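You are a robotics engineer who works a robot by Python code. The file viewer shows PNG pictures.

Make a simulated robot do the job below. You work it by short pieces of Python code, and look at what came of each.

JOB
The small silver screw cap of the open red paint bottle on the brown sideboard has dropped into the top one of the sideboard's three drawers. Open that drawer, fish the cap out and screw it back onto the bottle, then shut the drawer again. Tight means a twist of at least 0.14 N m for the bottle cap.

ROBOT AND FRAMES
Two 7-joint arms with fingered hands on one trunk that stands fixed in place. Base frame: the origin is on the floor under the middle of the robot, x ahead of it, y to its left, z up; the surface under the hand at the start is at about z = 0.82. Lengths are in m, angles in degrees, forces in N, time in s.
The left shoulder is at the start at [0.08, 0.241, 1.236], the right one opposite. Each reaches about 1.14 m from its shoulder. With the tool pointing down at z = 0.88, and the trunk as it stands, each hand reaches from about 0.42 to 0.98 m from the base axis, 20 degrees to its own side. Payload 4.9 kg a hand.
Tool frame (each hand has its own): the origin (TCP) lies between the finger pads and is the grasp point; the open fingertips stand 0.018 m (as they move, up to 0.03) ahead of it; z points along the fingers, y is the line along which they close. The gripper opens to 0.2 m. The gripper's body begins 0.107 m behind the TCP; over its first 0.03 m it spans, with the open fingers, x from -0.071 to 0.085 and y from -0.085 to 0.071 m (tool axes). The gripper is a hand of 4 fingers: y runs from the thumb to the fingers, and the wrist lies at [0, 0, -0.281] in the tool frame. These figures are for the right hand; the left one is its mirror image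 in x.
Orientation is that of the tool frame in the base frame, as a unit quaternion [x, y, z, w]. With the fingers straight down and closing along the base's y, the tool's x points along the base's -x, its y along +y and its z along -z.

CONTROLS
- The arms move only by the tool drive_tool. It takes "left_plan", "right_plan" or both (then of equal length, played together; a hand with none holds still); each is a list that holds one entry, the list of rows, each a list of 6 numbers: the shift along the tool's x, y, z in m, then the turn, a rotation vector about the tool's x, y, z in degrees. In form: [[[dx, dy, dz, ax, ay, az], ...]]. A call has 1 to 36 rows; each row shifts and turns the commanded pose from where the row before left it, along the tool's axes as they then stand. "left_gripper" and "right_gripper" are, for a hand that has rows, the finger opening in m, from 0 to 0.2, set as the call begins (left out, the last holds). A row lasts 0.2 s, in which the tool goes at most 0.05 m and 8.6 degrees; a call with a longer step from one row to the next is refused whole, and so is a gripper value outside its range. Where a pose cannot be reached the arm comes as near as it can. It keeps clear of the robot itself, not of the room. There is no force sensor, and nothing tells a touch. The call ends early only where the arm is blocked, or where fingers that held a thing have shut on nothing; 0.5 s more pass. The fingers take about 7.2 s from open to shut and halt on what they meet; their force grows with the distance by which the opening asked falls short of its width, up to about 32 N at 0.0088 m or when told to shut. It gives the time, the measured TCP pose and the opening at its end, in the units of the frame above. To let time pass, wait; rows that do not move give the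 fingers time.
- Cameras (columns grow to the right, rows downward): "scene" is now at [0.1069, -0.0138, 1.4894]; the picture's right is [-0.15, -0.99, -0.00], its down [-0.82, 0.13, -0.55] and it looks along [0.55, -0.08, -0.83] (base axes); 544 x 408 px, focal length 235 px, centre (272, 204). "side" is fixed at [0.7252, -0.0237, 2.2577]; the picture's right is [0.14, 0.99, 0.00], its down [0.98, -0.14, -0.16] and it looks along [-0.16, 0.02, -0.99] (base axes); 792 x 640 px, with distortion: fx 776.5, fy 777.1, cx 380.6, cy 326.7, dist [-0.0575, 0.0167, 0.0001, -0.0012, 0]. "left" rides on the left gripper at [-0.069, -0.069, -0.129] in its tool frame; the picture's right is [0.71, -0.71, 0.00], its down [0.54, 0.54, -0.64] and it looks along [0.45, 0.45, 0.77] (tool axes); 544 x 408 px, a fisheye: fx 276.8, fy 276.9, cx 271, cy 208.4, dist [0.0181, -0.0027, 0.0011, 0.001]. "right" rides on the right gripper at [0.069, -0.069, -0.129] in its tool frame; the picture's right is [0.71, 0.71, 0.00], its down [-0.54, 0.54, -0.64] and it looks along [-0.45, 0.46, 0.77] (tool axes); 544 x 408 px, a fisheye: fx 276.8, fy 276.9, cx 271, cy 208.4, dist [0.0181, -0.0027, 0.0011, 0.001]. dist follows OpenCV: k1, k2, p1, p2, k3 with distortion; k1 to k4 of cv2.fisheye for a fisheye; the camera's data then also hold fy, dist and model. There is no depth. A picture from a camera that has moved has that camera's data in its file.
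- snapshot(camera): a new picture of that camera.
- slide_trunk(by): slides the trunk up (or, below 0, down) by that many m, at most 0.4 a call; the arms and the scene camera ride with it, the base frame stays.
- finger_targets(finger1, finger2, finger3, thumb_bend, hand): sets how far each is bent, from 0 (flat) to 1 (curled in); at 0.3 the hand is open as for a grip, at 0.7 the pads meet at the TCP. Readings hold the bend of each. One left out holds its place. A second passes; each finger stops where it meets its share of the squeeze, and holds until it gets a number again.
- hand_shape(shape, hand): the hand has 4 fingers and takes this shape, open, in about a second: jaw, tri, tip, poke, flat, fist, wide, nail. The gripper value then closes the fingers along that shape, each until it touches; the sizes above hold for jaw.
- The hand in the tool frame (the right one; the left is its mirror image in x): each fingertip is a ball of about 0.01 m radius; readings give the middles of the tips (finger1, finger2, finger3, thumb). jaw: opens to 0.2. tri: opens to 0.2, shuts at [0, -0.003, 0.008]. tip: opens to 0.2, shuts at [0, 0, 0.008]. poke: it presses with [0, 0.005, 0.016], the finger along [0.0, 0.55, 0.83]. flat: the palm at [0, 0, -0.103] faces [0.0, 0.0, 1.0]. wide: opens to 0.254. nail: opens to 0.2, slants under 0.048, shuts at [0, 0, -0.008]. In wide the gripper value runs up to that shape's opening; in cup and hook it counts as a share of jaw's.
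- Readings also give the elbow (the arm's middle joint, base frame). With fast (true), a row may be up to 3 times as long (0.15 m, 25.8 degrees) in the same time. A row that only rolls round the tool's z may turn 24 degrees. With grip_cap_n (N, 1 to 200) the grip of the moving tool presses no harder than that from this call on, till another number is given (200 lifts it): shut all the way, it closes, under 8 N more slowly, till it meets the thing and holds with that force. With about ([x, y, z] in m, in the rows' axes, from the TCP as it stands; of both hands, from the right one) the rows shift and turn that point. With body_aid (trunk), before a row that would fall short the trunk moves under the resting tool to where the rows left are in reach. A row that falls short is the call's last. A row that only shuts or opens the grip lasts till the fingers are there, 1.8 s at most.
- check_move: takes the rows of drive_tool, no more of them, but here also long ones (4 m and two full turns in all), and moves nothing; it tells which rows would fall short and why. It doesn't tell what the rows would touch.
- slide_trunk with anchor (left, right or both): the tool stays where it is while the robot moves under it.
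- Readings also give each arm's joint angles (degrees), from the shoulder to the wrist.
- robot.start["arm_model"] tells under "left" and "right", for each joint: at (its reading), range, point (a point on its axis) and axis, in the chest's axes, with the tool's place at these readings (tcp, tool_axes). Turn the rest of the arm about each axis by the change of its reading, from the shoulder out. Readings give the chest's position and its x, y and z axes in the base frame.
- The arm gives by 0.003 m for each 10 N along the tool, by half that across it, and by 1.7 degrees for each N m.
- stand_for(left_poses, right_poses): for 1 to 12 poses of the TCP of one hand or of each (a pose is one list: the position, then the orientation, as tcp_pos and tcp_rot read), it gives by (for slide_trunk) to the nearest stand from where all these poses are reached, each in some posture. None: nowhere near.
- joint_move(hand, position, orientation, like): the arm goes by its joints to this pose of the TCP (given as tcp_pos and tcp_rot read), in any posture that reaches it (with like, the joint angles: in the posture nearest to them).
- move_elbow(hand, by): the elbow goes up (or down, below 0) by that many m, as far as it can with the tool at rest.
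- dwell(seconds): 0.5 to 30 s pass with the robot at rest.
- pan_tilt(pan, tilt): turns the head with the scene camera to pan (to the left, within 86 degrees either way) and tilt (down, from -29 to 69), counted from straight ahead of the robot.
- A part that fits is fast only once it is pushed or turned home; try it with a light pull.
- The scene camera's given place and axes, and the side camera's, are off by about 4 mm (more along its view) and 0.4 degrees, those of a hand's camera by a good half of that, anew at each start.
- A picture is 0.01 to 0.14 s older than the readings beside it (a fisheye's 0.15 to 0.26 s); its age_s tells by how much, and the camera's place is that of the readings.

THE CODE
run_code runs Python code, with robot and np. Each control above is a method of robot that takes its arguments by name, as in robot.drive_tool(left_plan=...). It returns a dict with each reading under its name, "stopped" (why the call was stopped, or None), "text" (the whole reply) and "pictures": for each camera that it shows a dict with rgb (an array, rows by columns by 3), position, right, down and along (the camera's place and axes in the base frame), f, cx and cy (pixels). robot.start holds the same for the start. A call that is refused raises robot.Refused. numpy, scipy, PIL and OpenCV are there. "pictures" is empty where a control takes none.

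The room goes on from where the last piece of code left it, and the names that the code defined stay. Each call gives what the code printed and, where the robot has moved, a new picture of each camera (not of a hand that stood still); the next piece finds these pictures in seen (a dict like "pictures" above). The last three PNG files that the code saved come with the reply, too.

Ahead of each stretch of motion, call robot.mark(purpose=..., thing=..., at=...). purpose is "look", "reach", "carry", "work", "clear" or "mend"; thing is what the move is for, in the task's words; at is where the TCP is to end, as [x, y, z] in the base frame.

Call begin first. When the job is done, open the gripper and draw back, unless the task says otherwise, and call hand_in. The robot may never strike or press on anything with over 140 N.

Request:
begin()

```text
The code runs in /workdir/runs/start0.
time: 0.0
left_tcp_pos: [0.5388, 0.4574, 1.1068]
left_tcp_rot: [0.0, 1.0, 0.001, 0.0]
left_gripper_width: 0.1998
left_shape: jaw
left_bend: [0.3, 0.3, 0.3, 0.3]
left_fingertips: [[-0.11, 0.0001, 0.0084], [0.0, 0.1103, 0.0084], [0.1097, -0.0002, 0.0078], [0.0, -0.1104, 0.0085]]
left_joint angles: [-31.6, 105.9, 80.4, 116.0, -108.3, -91.4, 4.0]
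left_elbow: [0.465, 0.0518, 1.3633]
right_tcp_pos: [0.5848, -0.543, 1.1483]
right_tcp_rot: [0.001, 1.0, 0.0, -0.001]
right_gripper_width: 0.1999
right_shape: jaw
right_bend: [0.3, 0.3, 0.3, 0.3]
right_fingertips: [[0.1083, -0.0008, 0.0081], [-0.0006, 0.1086, 0.0079], [-0.1095, 0.0011, 0.0076], [-0.0004, -0.11, 0.0079]]
right_joint angles: [75.6, 90.0, -64.2, 100.3, 94.7, -115.3, -64.3]
right_elbow: [0.2264, -0.6657, 1.2558]
trunk travel left (down, up): [-0.254, 0.586]
chest position: [0.0046, -0.0023, 1.2352]
chest axes: [[1.0, 0.0, -0.0042], [0.0, 1.0, 0.002], [0.0042, -0.002, 1.0]]
head pan, tilt: [-8.7, 56.2]
at 0 s; pictures: scene, right, left, side
```

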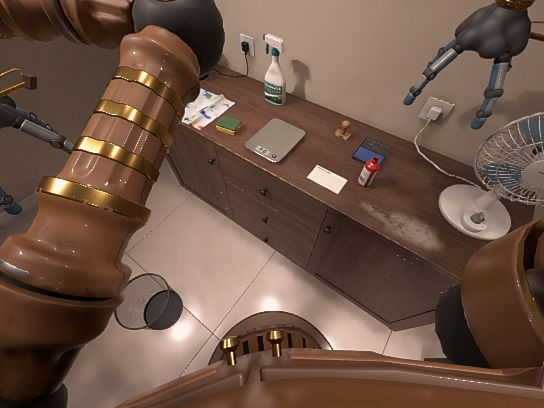

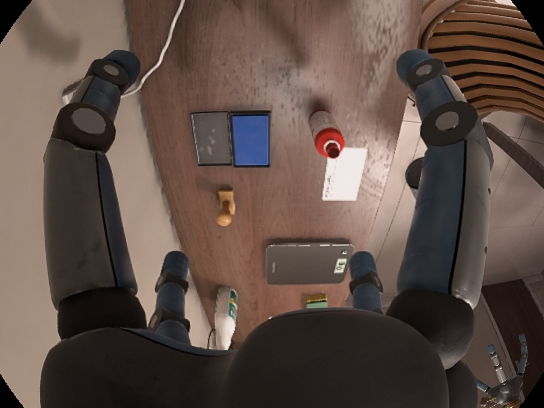

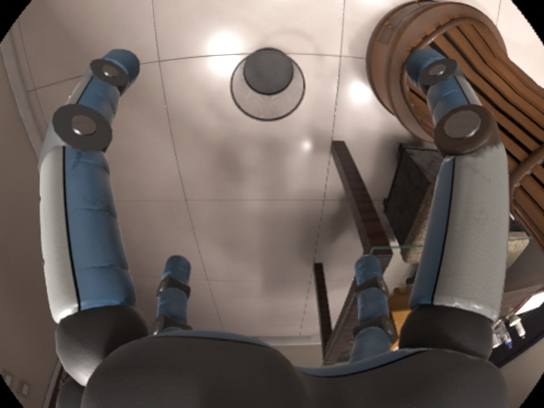

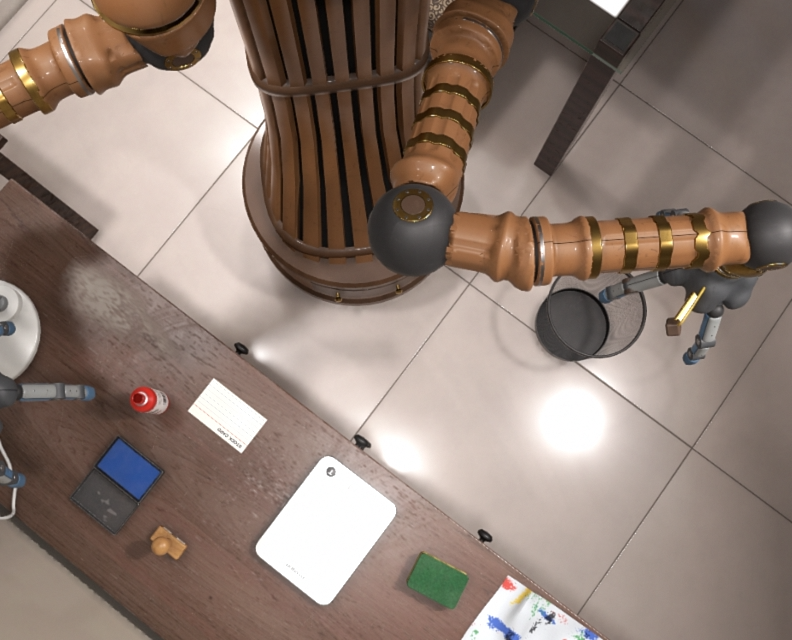

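```python
import numpy as np, cv2
from PIL import Image
from scipy.spatial.transform import Rotation as R
S=robot.start
print([k for k in S.keys()])
for k,v in S['pictures'].items():
    print(k,{a:(b if a!='rgb' else b.shape) for a,b in v.items()})
print(S['arm_model'])
def crop(p,x0,y0,x1,y1,s,name,grid=True):
    im=p['rgb'] if isinstance(p,dict) else p
    c=np.ascontiguousarray(im[y0:y1,x0:x1]).astype(np.uint8)
    c=cv2.resize(c,None,fx=s,fy=s,interpolation=cv2.INTER_CUBIC)
    if grid:
        st=10 if s>=5 else (20 if s>=3 else 50)
        for x in range((x0//st+1)*st,x1,st):
            X=int((x-x0+0.5)*s); cv2.line(c,(X,0),(X,8),(255,255,0),1); cv2.putText(c,str(x),(X-12,20),0,0.35,(255,255,0),1)
        for y in range((y0//st+1)*st,y1,st):
            Y=int((y-y0+0.5)*s); cv2.line(c,(0,Y),(8,Y),(255,255,0),1); cv2.putText(c,str(y),(10,Y+4),0,0.35,(255,255,0),1)
    Image.fromarray(c).save(name)
P0=S['pictures']
crop(P0['scene'],180,110,420,290,5,'a.png')
crop(P0['side'],100,320,420,520,4,'b.png')
crop(P0['right'],260,80,440,220,6,'c.png')
```

```text
['stopped', 'text', 'time', 'left_tcp_pos', 'left_tcp_rot', 'left_gripper_width', 'left_shape', 'left_bend', 'left_fingertips', 'left_joint angles', 'left_elbow', 'right_tcp_pos', 'right_tcp_rot', 'right_gripper_width', 'right_shape', 'right_bend', 'right_fingertips', 'right_joint angles', 'right_elbow', 'trunk travel left (down, up)', 'chest position', 'chest axes', 'head pan, tilt', 'pictures', 'arm_model']
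scene {'position': array([ 0.1069, -0.0138,  1.4894]), 'right': array([-0.1516, -0.9884, -0.0013]), 'down': array([-0.8241,  0.1272, -0.552 ]), 'along': array([ 0.5458, -0.0826, -0.8338]), 'f': 234.6, 'cx': 272.0, 'cy': 204.0, 'age_s': 0.039, 'rgb': (408, 544, 3)}
right {'position': array([ 0.516 , -0.6141,  1.2788]), 'right': array([-0.7069,  0.7073,  0.0033]), 'down': array([0.5435, 0.5402, 0.6425]), 'along': array([ 0.4526,  0.456 , -0.7663]), 'f': 276.8, 'cx': 271.0, 'cy': 208.4, 'fy': 276.9, 'dist': array([ 0.0181, -0.0027,  0.0011,  0.001 ]), 'model': 'fisheye', 'age_s': 0.232, 'rgb': (408, 544, 3)}
left {'position': array([0.6093, 0.3877, 1.2352]), 'right': array([-0.7066, -0.7076,  0.0018]), 'down': array([-0.5397,  0.5406,  0.6452]), 'along': array([-0.4576,  0.455 , -0.764 ]), 'f': 276.8, 'cx': 271.0, 'cy': 208.4, 'fy': 276.9, 'dist': array([ 0.0181, -0.0027,  0.0011,  0.001 ]), 'model': 'fisheye', 'age_s': 0.178, 'rgb': (408, 544, 3)}
side {'position': array([ 0.7252, -0.0237,  2.2577]), 'right': array([0.1376, 0.9905, 0.    ]), 'down': array([ 0.9782, -0.1359, -0.1571]), 'along': array([-0.1556,  0.0216, -0.9876]), 'f': 776.5, 'cx': 380.6, 'cy': 326.7, 'fy': 777.1, 'dist': array([-0.0575,  0.0167,  0.0001, -0.0012,  0.    ]), 'model': 'radial', 'age_s': 0.04, 'rgb': (640, 792, 3)}
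{'left': {'at': [-31.58, 105.91, 80.37, 116.0, -108.29, -91.44, 4.01], 'range': [[-107.0, 107.0], [-66.0, 124.0], [-147.0, 147.0], [2.0, 147.0], [-164.0, 164.0], [-115.0, 115.0], [-172.0, 172.0]], 'point': [[0.0743, 0.2436, 0.1103], [0.0748, 0.2434, 0.0], [0.1846, 0.1759, 0.0374], [0.4604, 0.0542, 0.1312], [0.5087, 0.1829, 0.1475], [0.5283, 0.4628, 0.1539], [0.5288, 0.4626, 0.0839]], 'axis': [[-0.0042, 0.002, 1.0], [-0.5237, -0.8519, -0.0005], [-0.8181, 0.5031, -0.2786], [-0.3219, 0.0009, 0.9468], [-0.0698, -0.9973, -0.0228], [0.9975, -0.0699, 0.0076], [-0.0074, 0.003, 1.0]], 'slides': [False, False, False, False, False, False, False], 'tcp': [0.5304, 0.462, -0.1268], 'tool_axes': [[-1.0, 0.0, -0.0074], [0.0, 1.0, -0.003], [0.0074, -0.003, -1.0]]}, 'right': {'at': [75.59, 89.96, -64.17, 100.28, 94.74, -115.27, -64.3], 'range': [[-107.0, 107.0], [-66.0, 124.0], [-147.0, 147.0], [2.0, 147.0], [-164.0, 164.0], [-115.0, 115.0], [-172.0, 172.0]], 'point': [[0.0743, -0.2383, 0.1112], [0.0748, -0.2385, 0.0009], [0.1082, -0.3684, 0.0013], [0.2221, -0.6623, 0.0202], [0.3459, -0.6481, 0.0805], [0.5737, -0.5375, 0.2016], [0.5742, -0.5377, 0.1316]], 'axis': [[0.0042, -0.002, -1.0], [-0.9685, -0.2488, -0.0036], [0.2488, -0.9685, 0.0024], [-0.4256, -0.1072, 0.8985], [0.8116, 0.3939, 0.4314], [0.434, -0.9009, 0.0061], [0.0072, -0.0033, -1.0]], 'slides': [False, False, False, False, False, False, False], 'tcp': [0.5757, -0.5384, -0.0791], 'tool_axes': [[-1.0, -0.0003, -0.0072], [-0.0003, 1.0, -0.0033], [0.0072, -0.0033, -1.0]]}}
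at 0 s; pictures: a.png, b.png, c.png
```

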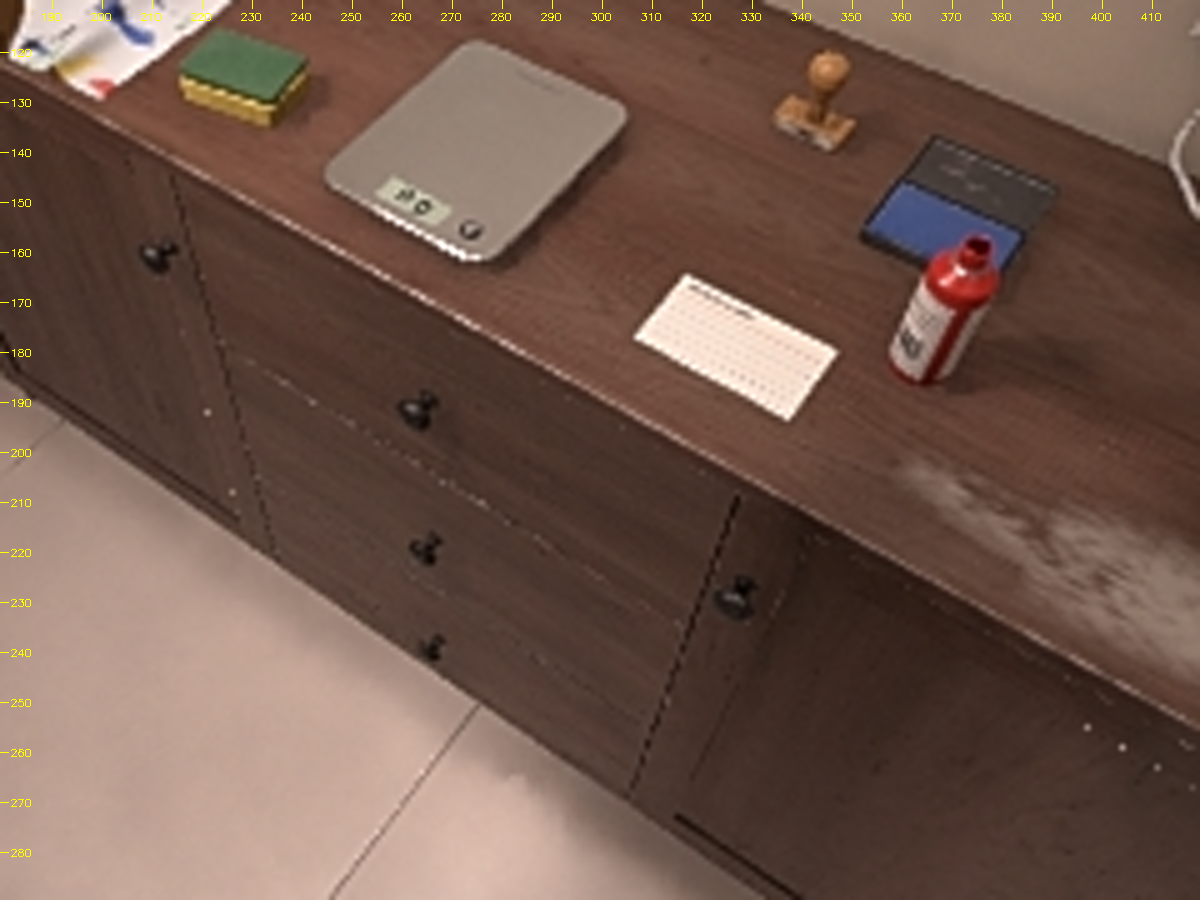

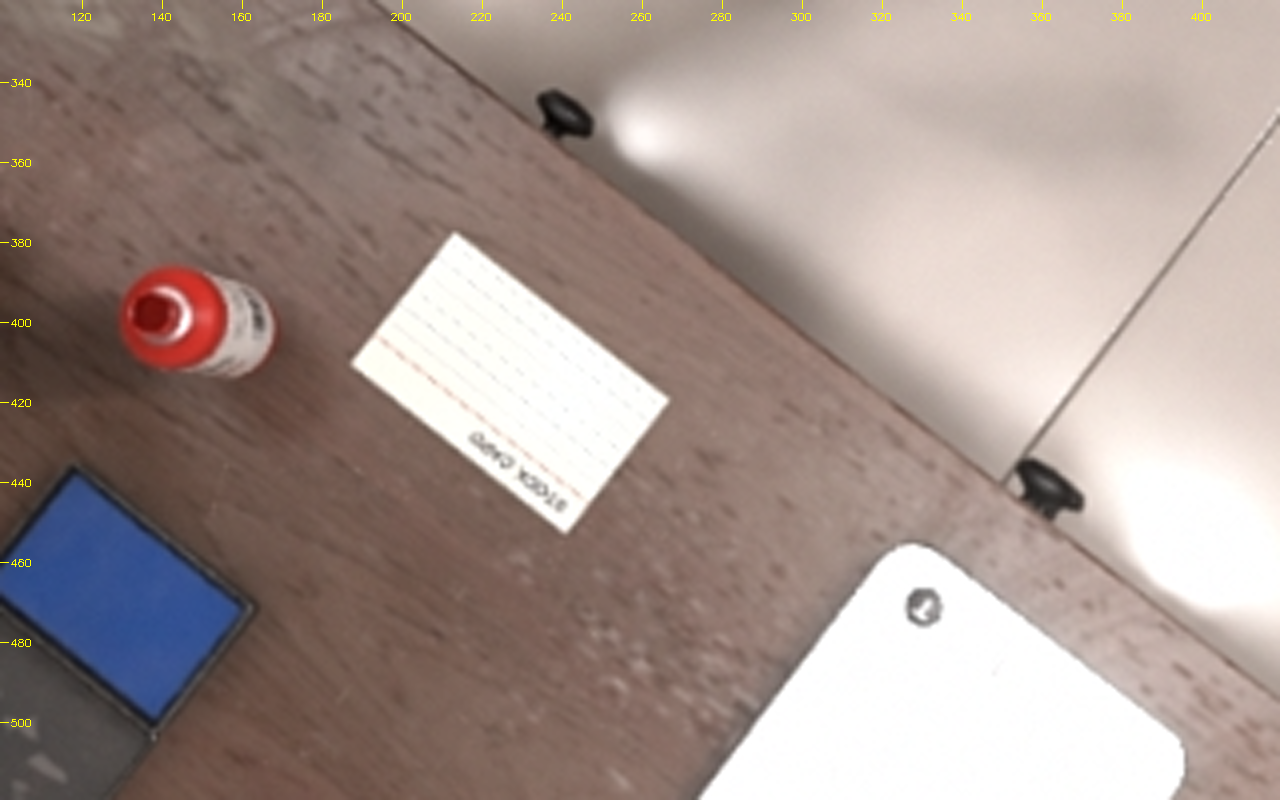

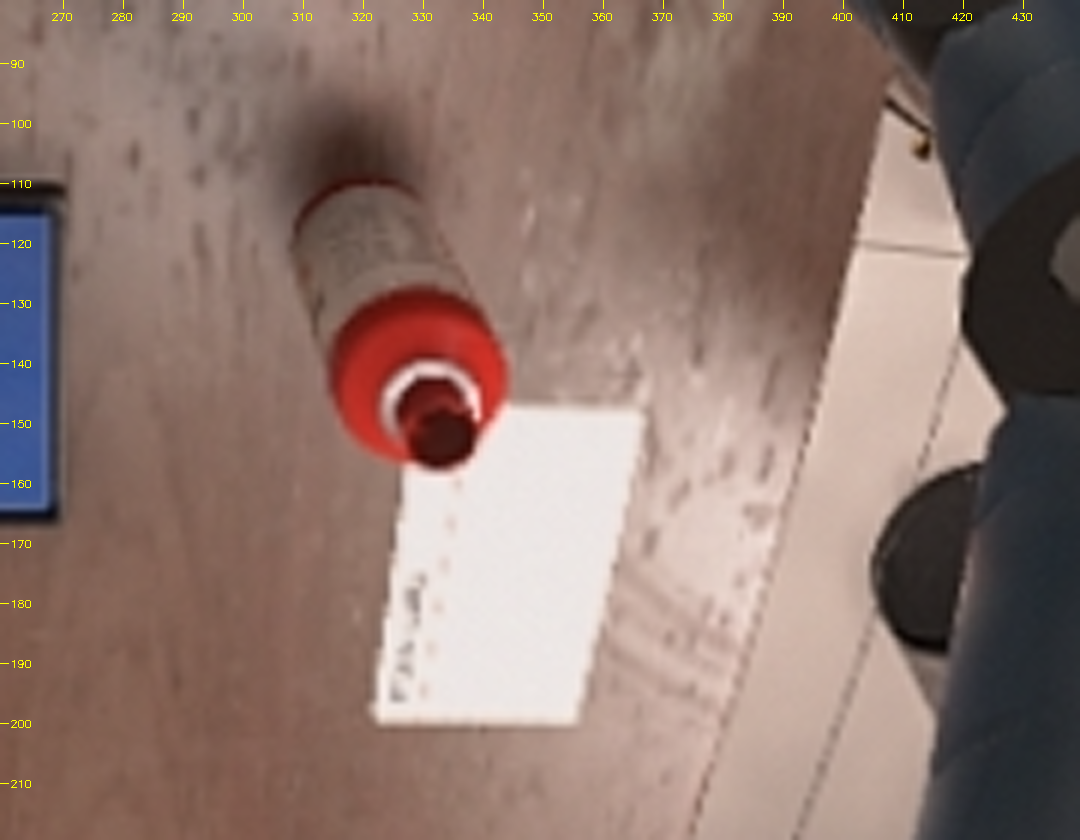

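```python
def ray(p,u,v):
    K=np.array([[p['f'],0,p['cx']],[0,p.get('fy',p['f']),p['cy']],[0,0,1.]])
    pt=np.array([[[u,v]]],float)
    if p.get('model')=='fisheye': xy=cv2.fisheye.undistortPoints(pt,K,np.array(p['dist'],float))[0,0]
    elif 'dist' in p: xy=cv2.undistortPoints(pt,K,np.array(p['dist'],float))[0,0]
    else: xy=[(u-p['cx'])/p['f'],(v-p['cy'])/p['f']]
    d=xy[0]*p['right']+xy[1]*p['down']+p['along']
    return np.array(p['position']),d/np.linalg.norm(d)
def proj(p,X):
    X=np.atleast_2d(np.array(X,float))-p['position']
    c=np.stack([X@p['right'],X@p['down'],X@p['along']],1)
    K=np.array([[p['f'],0,p['cx']],[0,p.get('fy',p['f']),p['cy']],[0,0,1.]])
    if p.get('model')=='fisheye':
        r=np.hypot(c[:,0],c[:,1]); th=np.arctan2(r,c[:,2]); k=p['dist']
        td=th*(1+k[0]*th**2+k[1]*th**4+k[2]*th**6+k[3]*th**8)
        o=np.stack([K[0,0]*td*c[:,0]/r+K[0,2],K[1,1]*td*c[:,1]/r+K[1,2]],1)
    else:
        o=cv2.projectPoints(c,np.zeros(3),np.zeros(3),K,np.array(p.get('dist',np.zeros(5)),float))[0][:,0]
    return o
def onz(p,u,v,z):
    o,d=ray(p,u,v); return o+d*(z-o[2])/d[2]
def tri(obs):
    A=np.zeros((3,3));b=np.zeros(3);rs=[]
    for p,u,v in obs:
        o,d=ray(p,u,v);M=np.eye(3)-np.outer(d,d);A+=M;b+=M@o;rs.append((o,d,M))
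    X=np.linalg.solve(A,b)
    return X,[round(float(np.linalg.norm(M@(X-o))),4) for o,d,M in rs]
np.set_printoptions(precision=4,suppress=True,linewidth=150)
sc,sd,rt=P0['scene'],P0['side'],P0['right']
def cs(X,Y): return (sc,180+X/5-.5,110+Y/5-.5)
def cd(X,Y): return (sd,100+X/4-.5,320+Y/4-.5)
def cr(X,Y): return (rt,260+X/6-.5,80+Y/6-.5)
print('mouth',tri([cs(978,246),cd(151,312),cr(442,438)]))
print('knob',tri([cs(415,413),cd(1050,487)]))
print('knobR',tri([cs(734,601),cd(566,112)]))
print('card',tri([cs(635,337),cd(669,399),cr(577,722)]))
print('card',tri([cs(789,421),cd(455,232),cr(644,408)]))
print('card',tri([cs(686,273),cd(567,534),cr(373,722)]))
print('card',tri([cs(839,351),cd(351,362)]))
for z in (0.82,):
    for q in [cd(372,0),cd(1000,484),cd(1280,702),(sd,600,636),(sd,12,179)]: print(onz(*q,z))
    for q in [cs(0,66),cs(480,328),cs(1200,729)]: print(onz(*q,z))
```

```text
mouth (array([ 0.5832, -0.4216,  0.9421]), [0.0032, 0.0016, 0.0025])
knob (array([ 0.7024, -0.0606,  0.6814]), [0.0023, 0.0023])
knobR (array([ 0.4816, -0.2777,  0.6924]), [0.001, 0.001])
card (array([ 0.6416, -0.2248,  0.8196]), [0.0026, 0.0013, 0.0023])
card (array([ 0.5513, -0.315 ,  0.8181]), [0.0025, 0.0014, 0.0022])
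card (array([ 0.6964, -0.2783,  0.8202]), [0.0035, 0.0013, 0.0032])
card (array([ 0.6044, -0.3665,  0.8258]), [0.0, 0.0])
[ 0.4364 -0.341   0.82  ]
[ 0.7    -0.0778  0.82  ]
[0.815  0.0353 0.82  ]
[1.1063 0.3194 0.82  ]
[ 0.1092 -0.6669  0.82  ]
[1.0361 0.2605 0.82  ]
[ 0.6707 -0.1126  0.82  ]
[ 0.2963 -0.4876  0.82  ]
at 0 s; pictures: none, as the robot has not moved
```

```python
ang=np.radians(44.8); T=np.array([np.cos(ang),np.sin(ang),0]); N=np.array([-np.sin(ang),np.cos(ang),0]); Z=np.array([0,0,1.])
O=np.array([0.71,-0.070,0])
def toF(X): X=np.array(X)-O; return np.array([X@T,X@N,X[2]])
def fromF(t,n,z): return O+t*T+n*N+z*Z
def onn(p,u,v,n):
    o,d=ray(p,u,v); return o+d*(n-(o-O)@N)/(d@N)
for q in [cs(0,375),cs(480,702),cs(765,899)]: print('floor',toF(onz(*q,0)))
for n in (-0.005,-0.02):
  for nm,q in dict(tl=cs(172,175),tr=cs(739,495),s1l=cs(221,348),s1r=cs(685,636),kn=cs(415,413),kb=cs(429,400),k2=cs(423,551),k3=cs(430,650),bl=cs(275,555),br=cs(632,792)).items(): print(n,nm,toF(onn(*q,n)))
print(toF([0.7024,-0.0606,0.6814]),toF([0.4816,-0.2777,0.6924]),toF([0.5832,-0.4216,0.9421]))
print(tri([cs(155,258),(sd,485.5,535.5)]),toF(tri([cs(155,258),(sd,485.5,535.5)])[0]))
crop(sd,340,420,390,465,16,'a.png')
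crop(sd,580,180,792,380,5,'b.png')
crop(sc,390,0,544,140,6,'c.png')
```

```text
floor [ 0.9116 -0.0356  0.    ]
floor [-0.0401 -0.0425  0.    ]
floor [-0.4722 -0.0426  0.    ]
-0.005 tl [ 0.2706 -0.005   0.7904]
-0.005 tr [-0.2812 -0.005   0.7937]
-0.005 s1l [ 0.2675 -0.005   0.5606]
-0.005 s1r [-0.2791 -0.005   0.5638]
-0.005 kn [ 0.0127 -0.005   0.654 ]
-0.005 kb [-0.0039 -0.005   0.6861]
-0.005 k2 [ 0.0129 -0.005   0.4079]
-0.005 k3 [ 0.011  -0.005   0.1641]
-0.005 bl [ 0.2716 -0.005   0.1275]
-0.005 br [-0.2825 -0.005   0.1541]
-0.02 tl [ 0.2917 -0.02    0.7681]
-0.02 tr [-0.2778 -0.02    0.7715]
-0.02 s1l [ 0.2884 -0.02    0.5309]
-0.02 s1r [-0.2756 -0.02    0.5343]
-0.02 kn [ 0.0255 -0.02    0.6273]
-0.02 kb [ 0.0083 -0.02    0.6604]
-0.02 k2 [ 0.0257 -0.02    0.3734]
-0.02 k3 [ 0.0238 -0.02    0.1218]
-0.02 bl [ 0.2927 -0.02    0.084 ]
-0.02 br [-0.2791 -0.02    0.1115]
[0.0012 0.012  0.6814] [-0.3084  0.0136  0.6924] [-0.3377 -0.1601  0.9421]
(array([0.9204, 0.1575, 0.68  ]), [0.0019, 0.0019]) [0.3096 0.0131 0.68  ]
at 0 s; pictures: a.png, b.png, c.png
```

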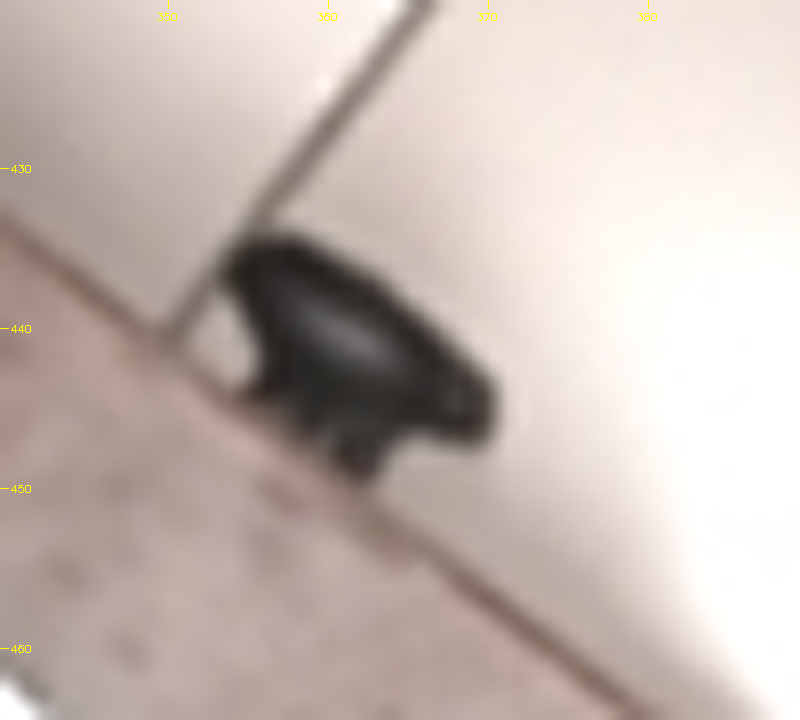

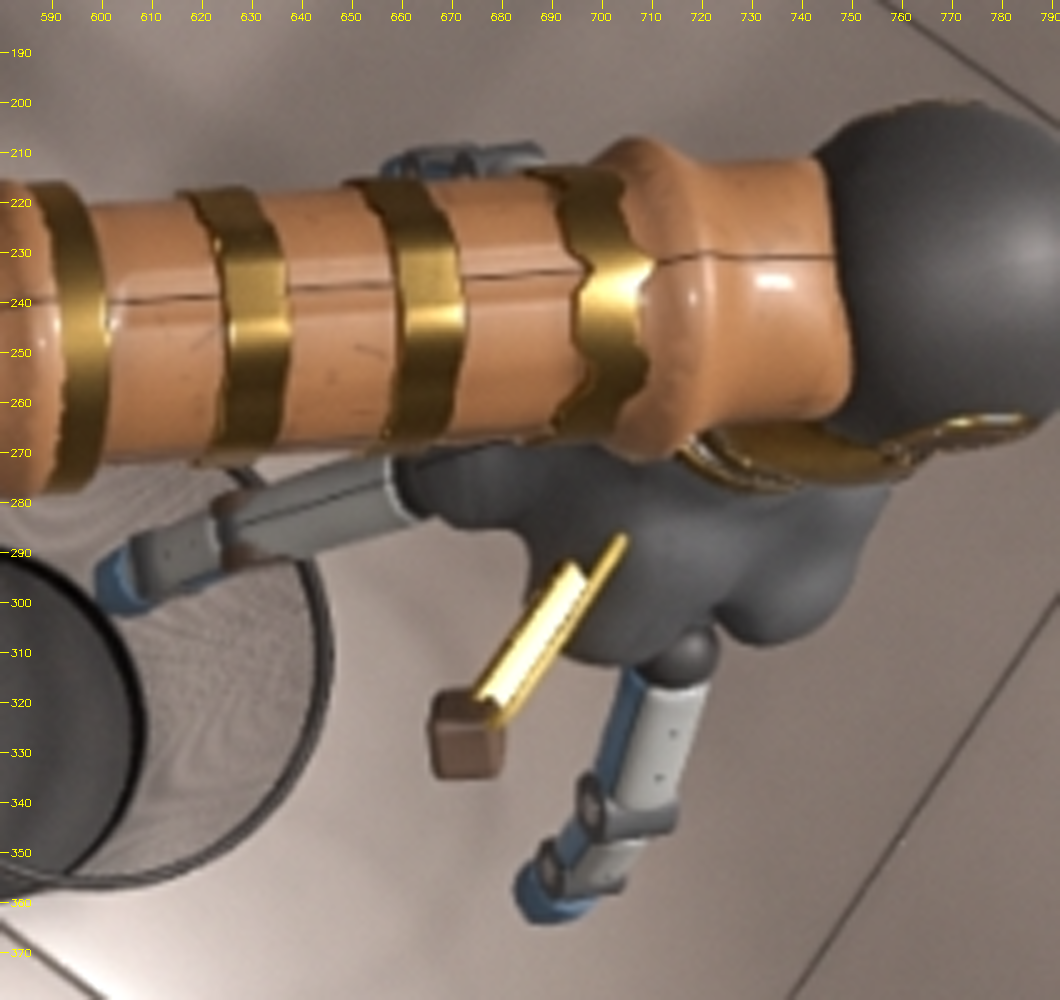

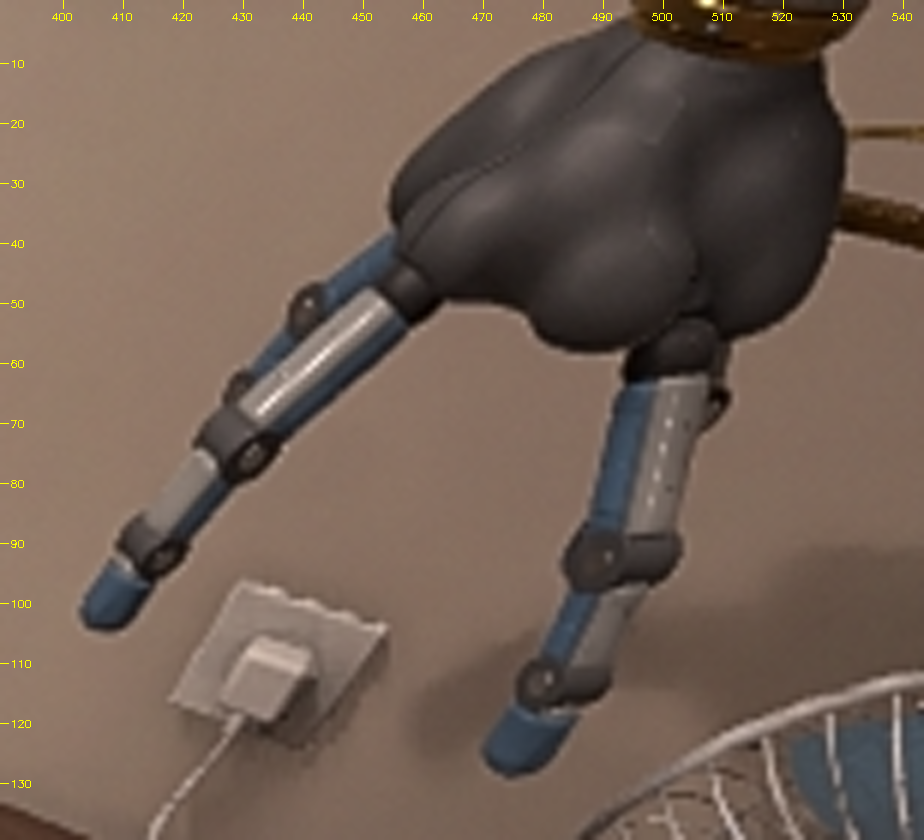

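```python
from scipy.optimize import least_squares
AM=S['arm_model']; last=S
def fk(h,q,st=None,dz=0):
    st=st or last; m=AM[h]
    pts=np.array(m['point'],float); ax=np.array(m['axis'],float); tcp=np.array(m['tcp'],float); Rt=np.array(m['tool_axes'],float).T
    for i in range(7):
        r=R.from_rotvec(ax[i]/np.linalg.norm(ax[i])*np.radians(q[i]-m['at'][i])).as_matrix(); c=pts[i].copy()
        pts[i+1:]=(pts[i+1:]-c)@r.T+c; ax[i+1:]=ax[i+1:]@r.T; tcp=r@(tcp-c)+c; Rt=r@Rt
    C=np.array(st['chest axes']).T; c=np.array(st['chest position'])+[0,0,dz]
    return C@tcp+c,C@Rt,pts@C.T+c
def ik(h,p,Rm,q0,w=0.002,dz=0,cen=0.0):
    rg=np.array(AM[h]['range']); mid=rg.mean(1); half=(rg[:,1]-rg[:,0])/2
    def f(q):
        t,r,_=fk(h,q,dz=dz); return np.r_[(t-p)*10,R.from_matrix(r@Rm.T).as_rotvec()*2,w*np.radians(q-q0),cen*((q-mid)/half)**3]
    s=least_squares(f,np.clip(q0,rg[:,0]+1,rg[:,1]-1),bounds=(rg[:,0],rg[:,1]),x_scale=50)
    return s.x,np.linalg.norm(s.fun[:6])
def pose(h,st=None):
    st=st or last; return np.array(st[h+'_tcp_pos']),R.from_quat(st[h+'_tcp_rot']).as_matrix()
def orient(h,z,camdir):
    z=np.array(z,float);z/=np.linalg.norm(z); c=np.array(camdir,float); c=c-(c@z)*z; c/=np.linalg.norm(c)
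    ct=np.array([-1,-1,0.])/2**.5 if h=='left' else np.array([1,-1,0.])/2**.5
    A=np.stack([ct,np.cross([0,0,1],ct),[0,0,1]],1); B=np.stack([c,np.cross(z,c),z],1)
    return B@A.T
print(fk('left',S['left_joint angles']))
rng=np.random.default_rng(0)
for tilt in (0,15):
  zt=-N*np.cos(np.radians(tilt))-Z*np.sin(np.radians(tilt))
  for n in (0.012,0.30):
    Rm=orient('left',zt,Z); p=fromF(0,n,0.681); print('tilt',tilt,'n',n)
    sols=[]
    for k in range(14):
        rg=np.array(AM['left']['range']); q,e=ik('left',p,Rm,rng.uniform(rg[:,0],rg[:,1]))
        if e<0.01: sols.append(q)
    for q in sorted(sols,key=lambda q:q[0]): print(q.round(0),fk('left',q)[2][3])
```

```text
(array([0.5345, 0.4599, 1.1068]), array([[-1.    ,  0.0006,  0.0027],
       [ 0.0007,  1.    , -0.0006],
       [-0.0027, -0.0006, -1.    ]]), array([[0.0794, 0.2411, 1.3457],
       [0.0794, 0.2411, 1.2354],
       [0.1893, 0.1735, 1.2722],
       [0.4655, 0.0515, 1.3645],
       [0.5139, 0.1801, 1.3808],
       [0.5337, 0.46  , 1.3875],
       [0.5339, 0.46  , 1.3175]]))
tilt 0 n 0.012
[-101.   10.  100.   82.  -90.   44. -150.] [0.1053 0.161  0.7942]
[ -65.   54.  130.   82. -140.   89. -172.] [ 0.256  -0.0577  0.9503]
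[ -50.   66.  144.   82. -162.   98.  172.] [ 0.3494 -0.0457  1.0196]
[-47.  67. 147.  82.  14. -99. -11.] [ 0.367  -0.0372  1.0315]
[-24.  -1.  10.  82. 105. -33.  28.] [0.1145 0.2336 0.7877]
[ -13.   -1.   -0.   82.  -75.   33. -152.] [0.1143 0.2327 0.7877]
[ -9.  -1.  -5.  82. 105. -33.  28.] [0.1142 0.2323 0.7877]
[  20.   -1.  -33.   82.  -76.   33. -152.] [0.1135 0.2296 0.7877]
[  22.   66. -145.   82.  -71.  -64.  -71.] [0.4553 0.3662 1.0238]
[  33.   57. -134.   82.   95.   49.  105.] [0.3975 0.4152 0.9704]
[  50.   40. -118.   82. -116.  -26.  -68.] [0.2811 0.4261 0.8793]
[  52.   37. -116.   82. -122.  -24.  -65.] [0.2672 0.4216 0.8695]
[  74.   10. -100.   82.  -56.   23. -161.] [0.1368 0.2953 0.7933]
tilt 0 n 0.3
[-107.  -62.   24.  102. -112.  -51.  -71.] [0.2059 0.5977 0.9936]
[-104.  -61.   25.  102.   65.   48.  110.] [0.1878 0.5989 0.9865]
[-84. -52.  31. 102.  33.  32. 131.] [0.0645 0.5723 0.9325]
[-61. -42.  32. 102. -18.  30. 172.] [-0.0328  0.4896  0.8785]
[ -14.  -28.   20.  102.  -69.   52. -153.] [-0.0868  0.2971  0.8219]
[ 14. -25.   5. 102.  98. -66.  31.] [-0.0689  0.2077  0.8128]
[  31.  -25.   -3.  102.  -88.   73. -148.] [-0.0489  0.1617  0.8124]
[  91.  -35.  -29.  102.   68. -105.   26.] [0.1027 0.0174 0.8467]
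tilt 15 n 0.012
[-64.  64. 132.  92.  19. -86.   9.] [ 0.2798 -0.0947  1.0144]
[-55.  -2.  40.  92.  61. -33.  71.] [0.1119 0.2408 0.7874]
[-53.  -2.  38.  92.  61. -34.  71.] [0.1117 0.2403 0.7874]
[-48.  76. 147.  92.   2. -89. -11.] [ 0.3804 -0.0621  1.0971]
[  12.   -1.  -25.   92. -119.   35. -110.] [0.1089 0.2292 0.7874]
[  32.   67. -135.   92.  121.   41.   90.] [0.436  0.4265 1.035 ]
[ 34.  -2. -47.  92.  61. -36.  69.] [0.1076 0.2239 0.7875]
[ 50.  -3. -62.  92.  60. -37.  68.] [0.1059 0.216  0.7878]
[  59.   34. -111.   92.   -4.   -7.  172.] [0.2334 0.4227 0.8546]
[  61.   30. -109.   92. -159.    8.  -37.] [0.216  0.4094 0.8421]
[  63.   27. -107.   92. -142.   10.  -58.] [0.2008 0.3957 0.8316]
tilt 15 n 0.3
[-73. -51.  34. 114. 164.  -7.  -3.] [0.0085 0.5625 0.9298]
[-36. -35.  29. 114.  91. -36.  53.] [-0.0923  0.3917  0.8487]
[-12. -29.  19. 114.  83. -51.  52.] [-0.0987  0.2926  0.8263]
[  18.  -27.    3.  114. -104.   65. -131.] [-0.0773  0.1939  0.8171]
[  97.   57. -147.  114.   54.   11.  112.] [0.06   0.5959 0.9607]
[ 103.   53. -146.  114. -164.   -7.  -33.] [0.026  0.5758 0.9407]
[ 103.   53. -146.  114. -164.   -7.  -33.] [0.026  0.5758 0.9407]
[ 103.   53. -146.  114.   13.    7.  150.] [0.0244 0.5746 0.9397]
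[ 107.  -46.  -34.  114.   41. -113.   21.] [ 0.188  -0.0348  0.8981]
[ 107.   51. -146.  114.  160.   -7.    1.] [0.0061 0.5605 0.9283]
[ 107.   51. -146.  114.  160.   -7.    1.] [0.0061 0.5605 0.9283]
at 0 s; pictures: none, as the robot has not moved
```

```python
from scipy.spatial.transform import Slerp
from scipy.interpolate import CubicSpline, PchipInterpolator
def ease(n,a=0.25):
    # trapezoid speed profile
    t=(np.arange(n)+.5)/n; v=np.minimum(1,np.minimum(t,1-t)/a) if a>0 else np.ones(n); s=np.cumsum(v); return s/s[-1]
def bez(P,s):
    P=np.array(P,float)
    def ev(u):
        Q=P.copy()
        while len(Q)>1: Q=Q[:-1]*(1-u)+Q[1:]*u
        return Q[0]
    us=np.linspace(0,1,200); pts=np.array([ev(u) for u in us]); L=np.r_[0,np.cumsum(np.linalg.norm(np.diff(pts,axis=0),axis=1))]
    if L[-1]<1e-6: return np.array([P[0]]*len(s))
    return np.array([ev(np.interp(x*L[-1],L,us)) for x in s])
def path(p0,R0,ctrl,R1,n,a=0.25,rs=(0,1)):
    s=ease(n,a); ps=bez([p0]+list(ctrl),s); sl=Slerp([0,1],R.from_matrix([R0,R1]))
    Rs=sl(np.clip((s-rs[0])/(rs[1]-rs[0]),0,1)).as_matrix(); return list(zip(ps,Rs))
def rows(p0,R0,pl):
    out=[]
    for p,Rm in pl:
        out.append([float(x) for x in np.r_[R0.T@(p-p0),np.degrees(R.from_matrix(R0.T@Rm).as_rotvec())]]); p0,R0=p,Rm
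    return out
def mx(r): r=np.array(r); return np.linalg.norm(r[:,:3],axis=1).max().round(4),np.linalg.norm(r[:,3:],axis=1).max().round(2)
def show(r,hs=('left','right')):
    print('t',r['time'],'stopped',r['stopped'])
    for h in hs:
        p,Rm=pose(h,r); print(h,p,'F',toF(p),'z',Rm[:,2],'w',r[h+'_gripper_width'],r[h+'_shape'],'bend',r[h+'_bend']); print('  tips',r[h+'_fingertips']); print('  q',r[h+'_joint angles'],'elbow',r[h+'_elbow'])
    print('chest',r['chest position'])
p0,R0=pose('left')
for tilt in (10,):
  zt=-N*np.cos(np.radians(tilt))-Z*np.sin(np.radians(tilt))
  for nm,cdn in dict(up=Z,t=T,mt=-T).items():
    R1=orient('left',zt,cdn); pk=fromF(0.001,0.012,0.682); p1=pk-0.09*zt
    pl=path(p0,R0,[p1-0.15*zt,p1],R1,30); r=rows(p0,R0,pl); print(nm,mx(r),np.degrees(R.from_matrix(R0.T@R1).magnitude()))
    r2=rows(p0,R0,pl+[(pk,R1),(pk+0.14*N,R1),(pk+0.28*N,R1)])
    c=robot.check_move(left_plan=[r2]); print(c['text']); print([k for k in c])
    q=np.array(S['left_joint angles'])
    for i,(p,Rm) in enumerate(pl):
        q,e=ik('left',p,Rm,q,w=0.02,cen=0.005)
        if i%5==4: print(q.round(0),round(e,4),fk('left',q)[2][3])
```

```text
up (np.float64(0.0282), np.float64(3.55)) 80.08141155026352
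every row is in reach
left fingertips at the last pose, as now bent (base frame): [[0.575, 0.178, 0.757], [0.556, 0.197, 0.603], [0.446, 0.087, 0.604], [0.465, 0.068, 0.757]]
['stopped', 'text', 'every row is in reach', 'left fingertips at the last pose, as now bent (base frame)', 'pictures']
[ -34.  105.   83.  121. -102.  -92.    3.] 0.0 [0.4603 0.0348 1.354 ]
[-37. 104.  97. 133. -81. -92.  -5.] 0.0 [0.4504 0.0092 1.3369]
[-37. 100. 120. 137. -53. -97. -15.] 0.0001 [0.4557 0.0025 1.2913]
[ -35.   92.  142.  129.  -28. -104.  -23.] 0.0 [0.4601 0.0038 1.2149]
[ -47.   76.  147.  110.    1. -108.  -11.] 0.0001 [ 0.3859 -0.0538  1.0912]
[ -50.   71.  146.  101.    9. -105.   -8.] 0.0 [ 0.3611 -0.0611  1.0591]
t (np.float64(0.0282), np.float64(5.08)) 114.36338864449748
every row is in reach
left fingertips at the last pose, as now bent (base frame): [[0.556, 0.197, 0.604], [0.446, 0.087, 0.605], [0.465, 0.069, 0.758], [0.575, 0.178, 0.757]]
['stopped', 'text', 'every row is in reach', 'left fingertips at the last pose, as now bent (base frame)', 'pictures']
[ -32.  104.   84.  117. -105.  -95.   10.] 0.0 [0.4679 0.0477 1.3509]
[-31. 104.  99. 122. -92. -99.  21.] 0.0 [0.4735 0.0499 1.3345]
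[ -28.  102.  121.  125.  -73. -101.   30.] 0.0 [0.4875 0.067  1.3047]
[ -23.   95.  144.  121.  -51. -102.   37.] 0.0 [0.5023 0.0902 1.2426]
[ -43.   76.  147.  108.   -7. -110.   70.] 0.0001 [ 0.4082 -0.0302  1.094 ]
[ -49.   72.  147.  101.    8. -105.   81.] 0.0 [ 0.3663 -0.0582  1.0628]
mt (np.float64(0.0282), np.float64(5.08)) 114.53363277050929
every row is in reach
left fingertips at the last pose, as now bent (base frame): [[0.465, 0.068, 0.757], [0.575, 0.178, 0.757], [0.556, 0.197, 0.604], [0.446, 0.087, 0.604]]
['stopped', 'text', 'every row is in reach', 'left fingertips at the last pose, as now bent (base frame)', 'pictures']
[-37. 104.  82. 124. -99. -89.  -3.] 0.0 [0.451  0.0156 1.3485]
[-47.  99.  94. 141. -69. -87. -27.] 0.0001 [ 0.4135 -0.0514  1.3028]
[-53.  90. 119. 146. -27. -95. -49.] 0.0001 [ 0.3786 -0.093   1.2114]
[ -58.   78.  139.  133.    6. -102.  -65.] 0.0001 [ 0.3286 -0.1114  1.1114]
[ -63.   66.  141.  111.   22. -101.  -77.] 0.0 [ 0.2796 -0.1003  1.023 ]
[-65.  60. 136. 101.  28. -99. -79.] 0.0 [ 0.2604 -0.0856  0.986 ]
at 0 s; pictures: scene, side
```

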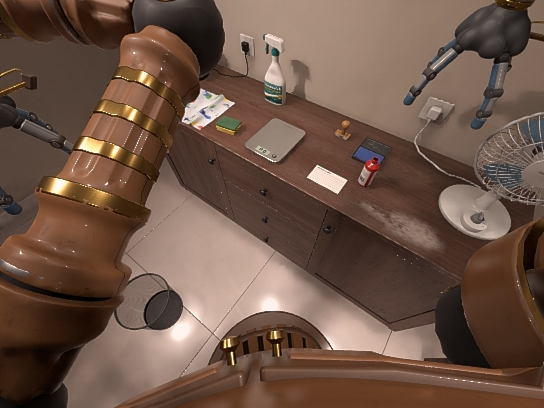

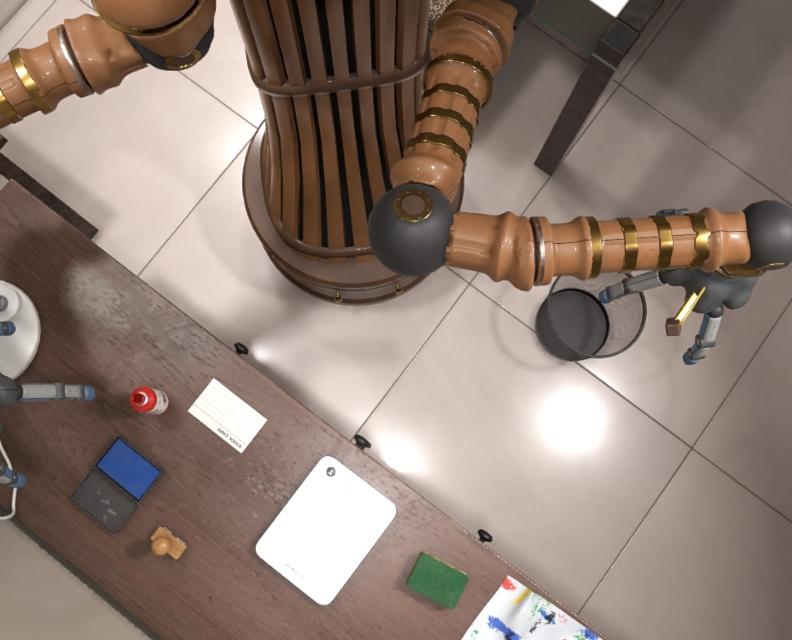

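```python
lf=P0['left']
print('leg foot',onz(sd,545,170,0),onz(lf,338,142,0))
print('leg top',tri([(sd,625,35),(lf,381,251)]))
crop(lf,300,120,544,408,4,'a.png'); crop(sd,500,0,700,190,4,'b.png')
q0=np.array(S['left_joint angles']); rg=np.array(AM['left']['range'])
def segd(p,a,b):
    s=np.clip((p-a)@(b-a)/((b-a)@(b-a)),0,1); return np.linalg.norm(p-a-s*(b-a))
tilt=10; zt=-N*np.cos(np.radians(tilt))-Z*np.sin(np.radians(tilt))
for nm,cdn in dict(up=Z,t=T).items():
  R1=orient('left',zt,cdn); p1=pk-0.16*zt; res=[]
  for k in range(40):
    q,e=ik('left',p1,R1,rng.uniform(rg[:,0],rg[:,1]))
    if e<0.01:
        ps=[fk('left',q0+(q-q0)*s)[0] for s in np.linspace(0,1,20)]
        res.append((max(segd(p,p0,p1) for p in ps),min(p[2] for p in ps),q))
  print(nm)
  for d,zm,q in sorted(res,key=lambda x:x[0]): print(round(d,3),round(zm,3),q.round(0),fk('left',q)[2][3])
```

```text
leg foot [-0.0416  0.5907  0.    ] [-0.06    0.5783  0.    ]
leg top (array([-0.0772,  0.605 ,  0.7092]), [0.0203, 0.0203])
up
0.103 0.71 [ -49.   69.  147.  108.   10. -115.   -7.] [ 0.3629 -0.0508  1.0453]
0.103 0.71 [ -49.   69.  147.  108.   10. -115.   -7.] [ 0.3629 -0.0508  1.0453]
0.138 0.674 [-107.   31.  138.  108.   61.  -77.   42.] [0.0465 0.0382 0.836 ]
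0.277 0.71 [-88. -41.  45. 108.  -0.   2. 163.] [0.0988 0.5108 0.8768]
0.283 0.71 [ -60.  -26.   38.  108.  -93.   23. -119.] [0.0157 0.3999 0.8202]
0.295 0.71 [ -46.  -23.   32.  108.  -96.   30. -120.] [-0.0005  0.3568  0.8088]
0.299 0.71 [-89. -41.  45. 108.  33.   2. 131.] [0.104  0.515  0.8804]
0.306 0.71 [-89. -42.  45. 108.  43.   2. 121.] [0.1063 0.5168 0.8819]
0.307 0.71 [-90. -42.  45. 108.  45.   2. 119.] [0.1068 0.5172 0.8823]
0.309 0.71 [-90. -42.  45. 108.  47.   3. 117.] [0.1073 0.5176 0.8826]
0.317 0.71 [-91. -42.  45. 108.  59.   3. 106.] [0.1117 0.5209 0.8856]
0.322 0.71 [ -11.  -18.    9.  108. -102.   43. -124.] [-0.0162  0.2667  0.7973]
0.323 0.696 [ 42. -21. -28. 108.  69. -61.  50.] [-0.0023  0.1423  0.8049]
0.326 0.71 [-92. -44.  45. 108.  70.   5.  96.] [0.1201 0.5267 0.8912]
0.331 0.71 [  6. -18.  -4. 108.  75. -49.  54.] [-0.0162  0.2281  0.7968]
0.336 0.71 [ -1. -18.   2. 108.  76. -47.  55.] [-0.0167  0.2441  0.7967]
0.346 0.71 [-24. -19.  18. 108.  80. -39.  58.] [-0.0135  0.2964  0.7995]
0.346 0.71 [-25. -19.  18. 108.  80. -39.  58.] [-0.0131  0.2991  0.7997]
0.346 0.71 [-55. -25.  36. 108.  86. -25.  61.] [0.0086 0.3832 0.8152]
0.361 0.71 [   3.  -18.   -1.  108. -104.   48. -125.] [-0.0165  0.236   0.7966]
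0.38 0.71 [-86. -40.  45. 108. 137.  -2.  25.] [0.0916 0.5047 0.872 ]
0.403 0.71 [-87. -40.  45. 108. 164.  -2.  -1.] [0.0966 0.509  0.8753]
0.403 0.71 [-87. -40.  45. 108. 164.  -2.  -1.] [0.0966 0.509  0.8753]
0.441 0.71 [  34.  -20.  -23.  108. -109.   58. -129.] [-0.0077  0.1638  0.8016]
0.672 0.71 [ 107.   32. -137.  108.   93.  -13.   61.] [0.0446 0.4514 0.84  ]
0.702 0.71 [  95.   39. -135.  108.  -57.    3. -141.] [0.0871 0.5006 0.8689]
0.704 0.71 [  91.   42. -135.  108. -140.   -2.  -56.] [0.1054 0.5161 0.8813]
0.704 0.71 [  91.   41. -135.  108. -143.   -2.  -53.] [0.1047 0.5156 0.8808]
0.704 0.71 [  93.   40. -135.  108.  -26.    2. -172.] [0.0951 0.5078 0.8743]
0.704 0.71 [  92.   41. -135.  108. -163.   -2.  -34.] [0.1012 0.5128 0.8785]
0.73 0.71 [  66.   60. -140.  108.  -84.  -30.  -94.] [0.2554 0.5672 0.9816]
0.755 0.71 [  51.   69. -147.  108.  -76.  -47.  -89.] [0.3516 0.5435 1.0453]
0.755 0.71 [  51.   69. -147.  108.  -76.  -47.  -89.] [0.3516 0.5435 1.0453]
0.755 0.71 [  51.   69. -147.  108.  -76.  -47.  -89.] [0.3516 0.5435 1.0453]
0.907 0.71 [  51.   69. -147.  108.  104.   47.   91.] [0.3516 0.5435 1.0453]
0.907 0.71 [  51.   69. -147.  108.  104.   47.   91.] [0.3516 0.5435 1.0453]
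t
0.103 0.71 [ -49.   69.  147.  108.   10. -115.   83.] [ 0.363  -0.0507  1.0453]
0.103 0.71 [ -49.   69.  147.  108.   10. -115.   83.] [ 0.363  -0.0507  1.0453]
0.103 0.71 [ -49.   69.  147.  108.   10. -115.   83.] [ 0.363  -0.0507  1.0453]
0.103 0.71 [ -49.   69.  147.  108.   10. -115.   83.] [ 0.363  -0.0507  1.0453]
0.103 0.71 [ -49.   69.  147.  108.   10. -115.   83.] [ 0.363  -0.0507  1.0453]
0.141 0.686 [-100.   35.  136.  108.   57.  -82.  129.] [0.0693 0.0094 0.8508]
0.144 0.703 [-87.  42. 135. 108.  50. -92. 122.] [ 0.1212 -0.0364  0.8847]
0.252 0.71 [-85. -39.  45. 108. -59.   3. -50.] [0.0866 0.5001 0.8686]
0.252 0.71 [-85. -39.  45. 108. -58.   3. -51.] [0.087  0.5005 0.8689]
0.258 0.71 [-87. -40.  45. 108. -35.   2. -73.] [0.0935 0.5063 0.8732]
0.265 0.71 [-87. -40.  45. 108. -23.   2. -85.] [0.0957 0.5082 0.8747]
0.283 0.71 [ -88.  -41.   45.  108.   10.    2. -117.] [0.1004 0.5121 0.8779]
0.292 0.71 [-51. -24.  34. 108. -95.  28. -29.] [0.0038 0.3701 0.8119]
0.294 0.71 [-47. -23.  32. 108. -96.  29. -30.] [0.0005 0.3599 0.8095]
0.311 0.71 [ -90.  -42.   45.  108.   50.    3. -156.] [0.1083 0.5183 0.8833]
0.311 0.71 [ -90.  -42.   45.  108.   50.    3. -156.] [0.1084 0.5184 0.8833]
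0.322 0.699 [ 39. -21. -26. 108.  70. -60. 140.] [-0.0042  0.1494  0.8037]
0.331 0.71 [  7. -18.  -4. 108.  75. -49. 144.] [-0.0161  0.2269  0.7968]
0.337 0.71 [  -6.  -18.    5.  108. -103.   45.  -34.] [-0.0166  0.2546  0.7968]
0.341 0.637 [ 67. -28. -40. 108.  63. -73. 134.] [0.0311 0.0625 0.8261]
0.344 0.71 [-15. -18.  12. 108.  78. -42. 147.] [-0.0155  0.2759  0.7978]
0.347 0.71 [-49. -23.  33. 108.  84. -29. 150.] [0.0018 0.3641 0.8105]
0.347 0.71 [-43. -22.  30. 108.  83. -31. 150.] [-0.0031  0.3477  0.807 ]
0.369 0.71 [-85. -39.  45. 108. 124.  -3. 128.] [0.0876 0.501  0.8692]
0.385 0.71 [  11.  -18.   -7.  108. -106.   50.  -36.] [-0.0155  0.217   0.7971]
0.422 0.71 [  26.  -19.  -17.  108. -108.   55.  -38.] [-0.0115  0.184   0.7993]
0.441 0.71 [  34.  -20.  -23.  108. -109.   58.  -39.] [-0.0075  0.163   0.8017]
0.516 0.691 [  75.  -32.  -43.  108. -120.   78.  -49.] [0.0512 0.0317 0.839 ]
0.573 0.496 [ 107.  -53.  -43.  108.   38. -103.  110.] [ 0.2047 -0.073   0.9398]
0.573 0.496 [ 107.  -53.  -43.  108.   38. -103.  110.] [ 0.2048 -0.073   0.9399]
0.702 0.71 [  94.   39. -135.  108.  -54.    3.  -55.] [0.0885 0.5019 0.8699]
0.704 0.71 [  91.   41. -135.  108. -147.   -2.   41.] [0.104  0.515  0.8803]
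0.705 0.71 [  92.   41. -135.  108. -164.   -2.   57.] [0.1011 0.5127 0.8784]
0.72 0.71 [  93.   40. -135.  108.  154.   -2.   98.] [0.0951 0.5078 0.8743]
0.731 0.71 [  65.   60. -140.  108.  -83.  -31.   -4.] [0.2611 0.567  0.9855]
at 0 s; pictures: a.png, b.png
```

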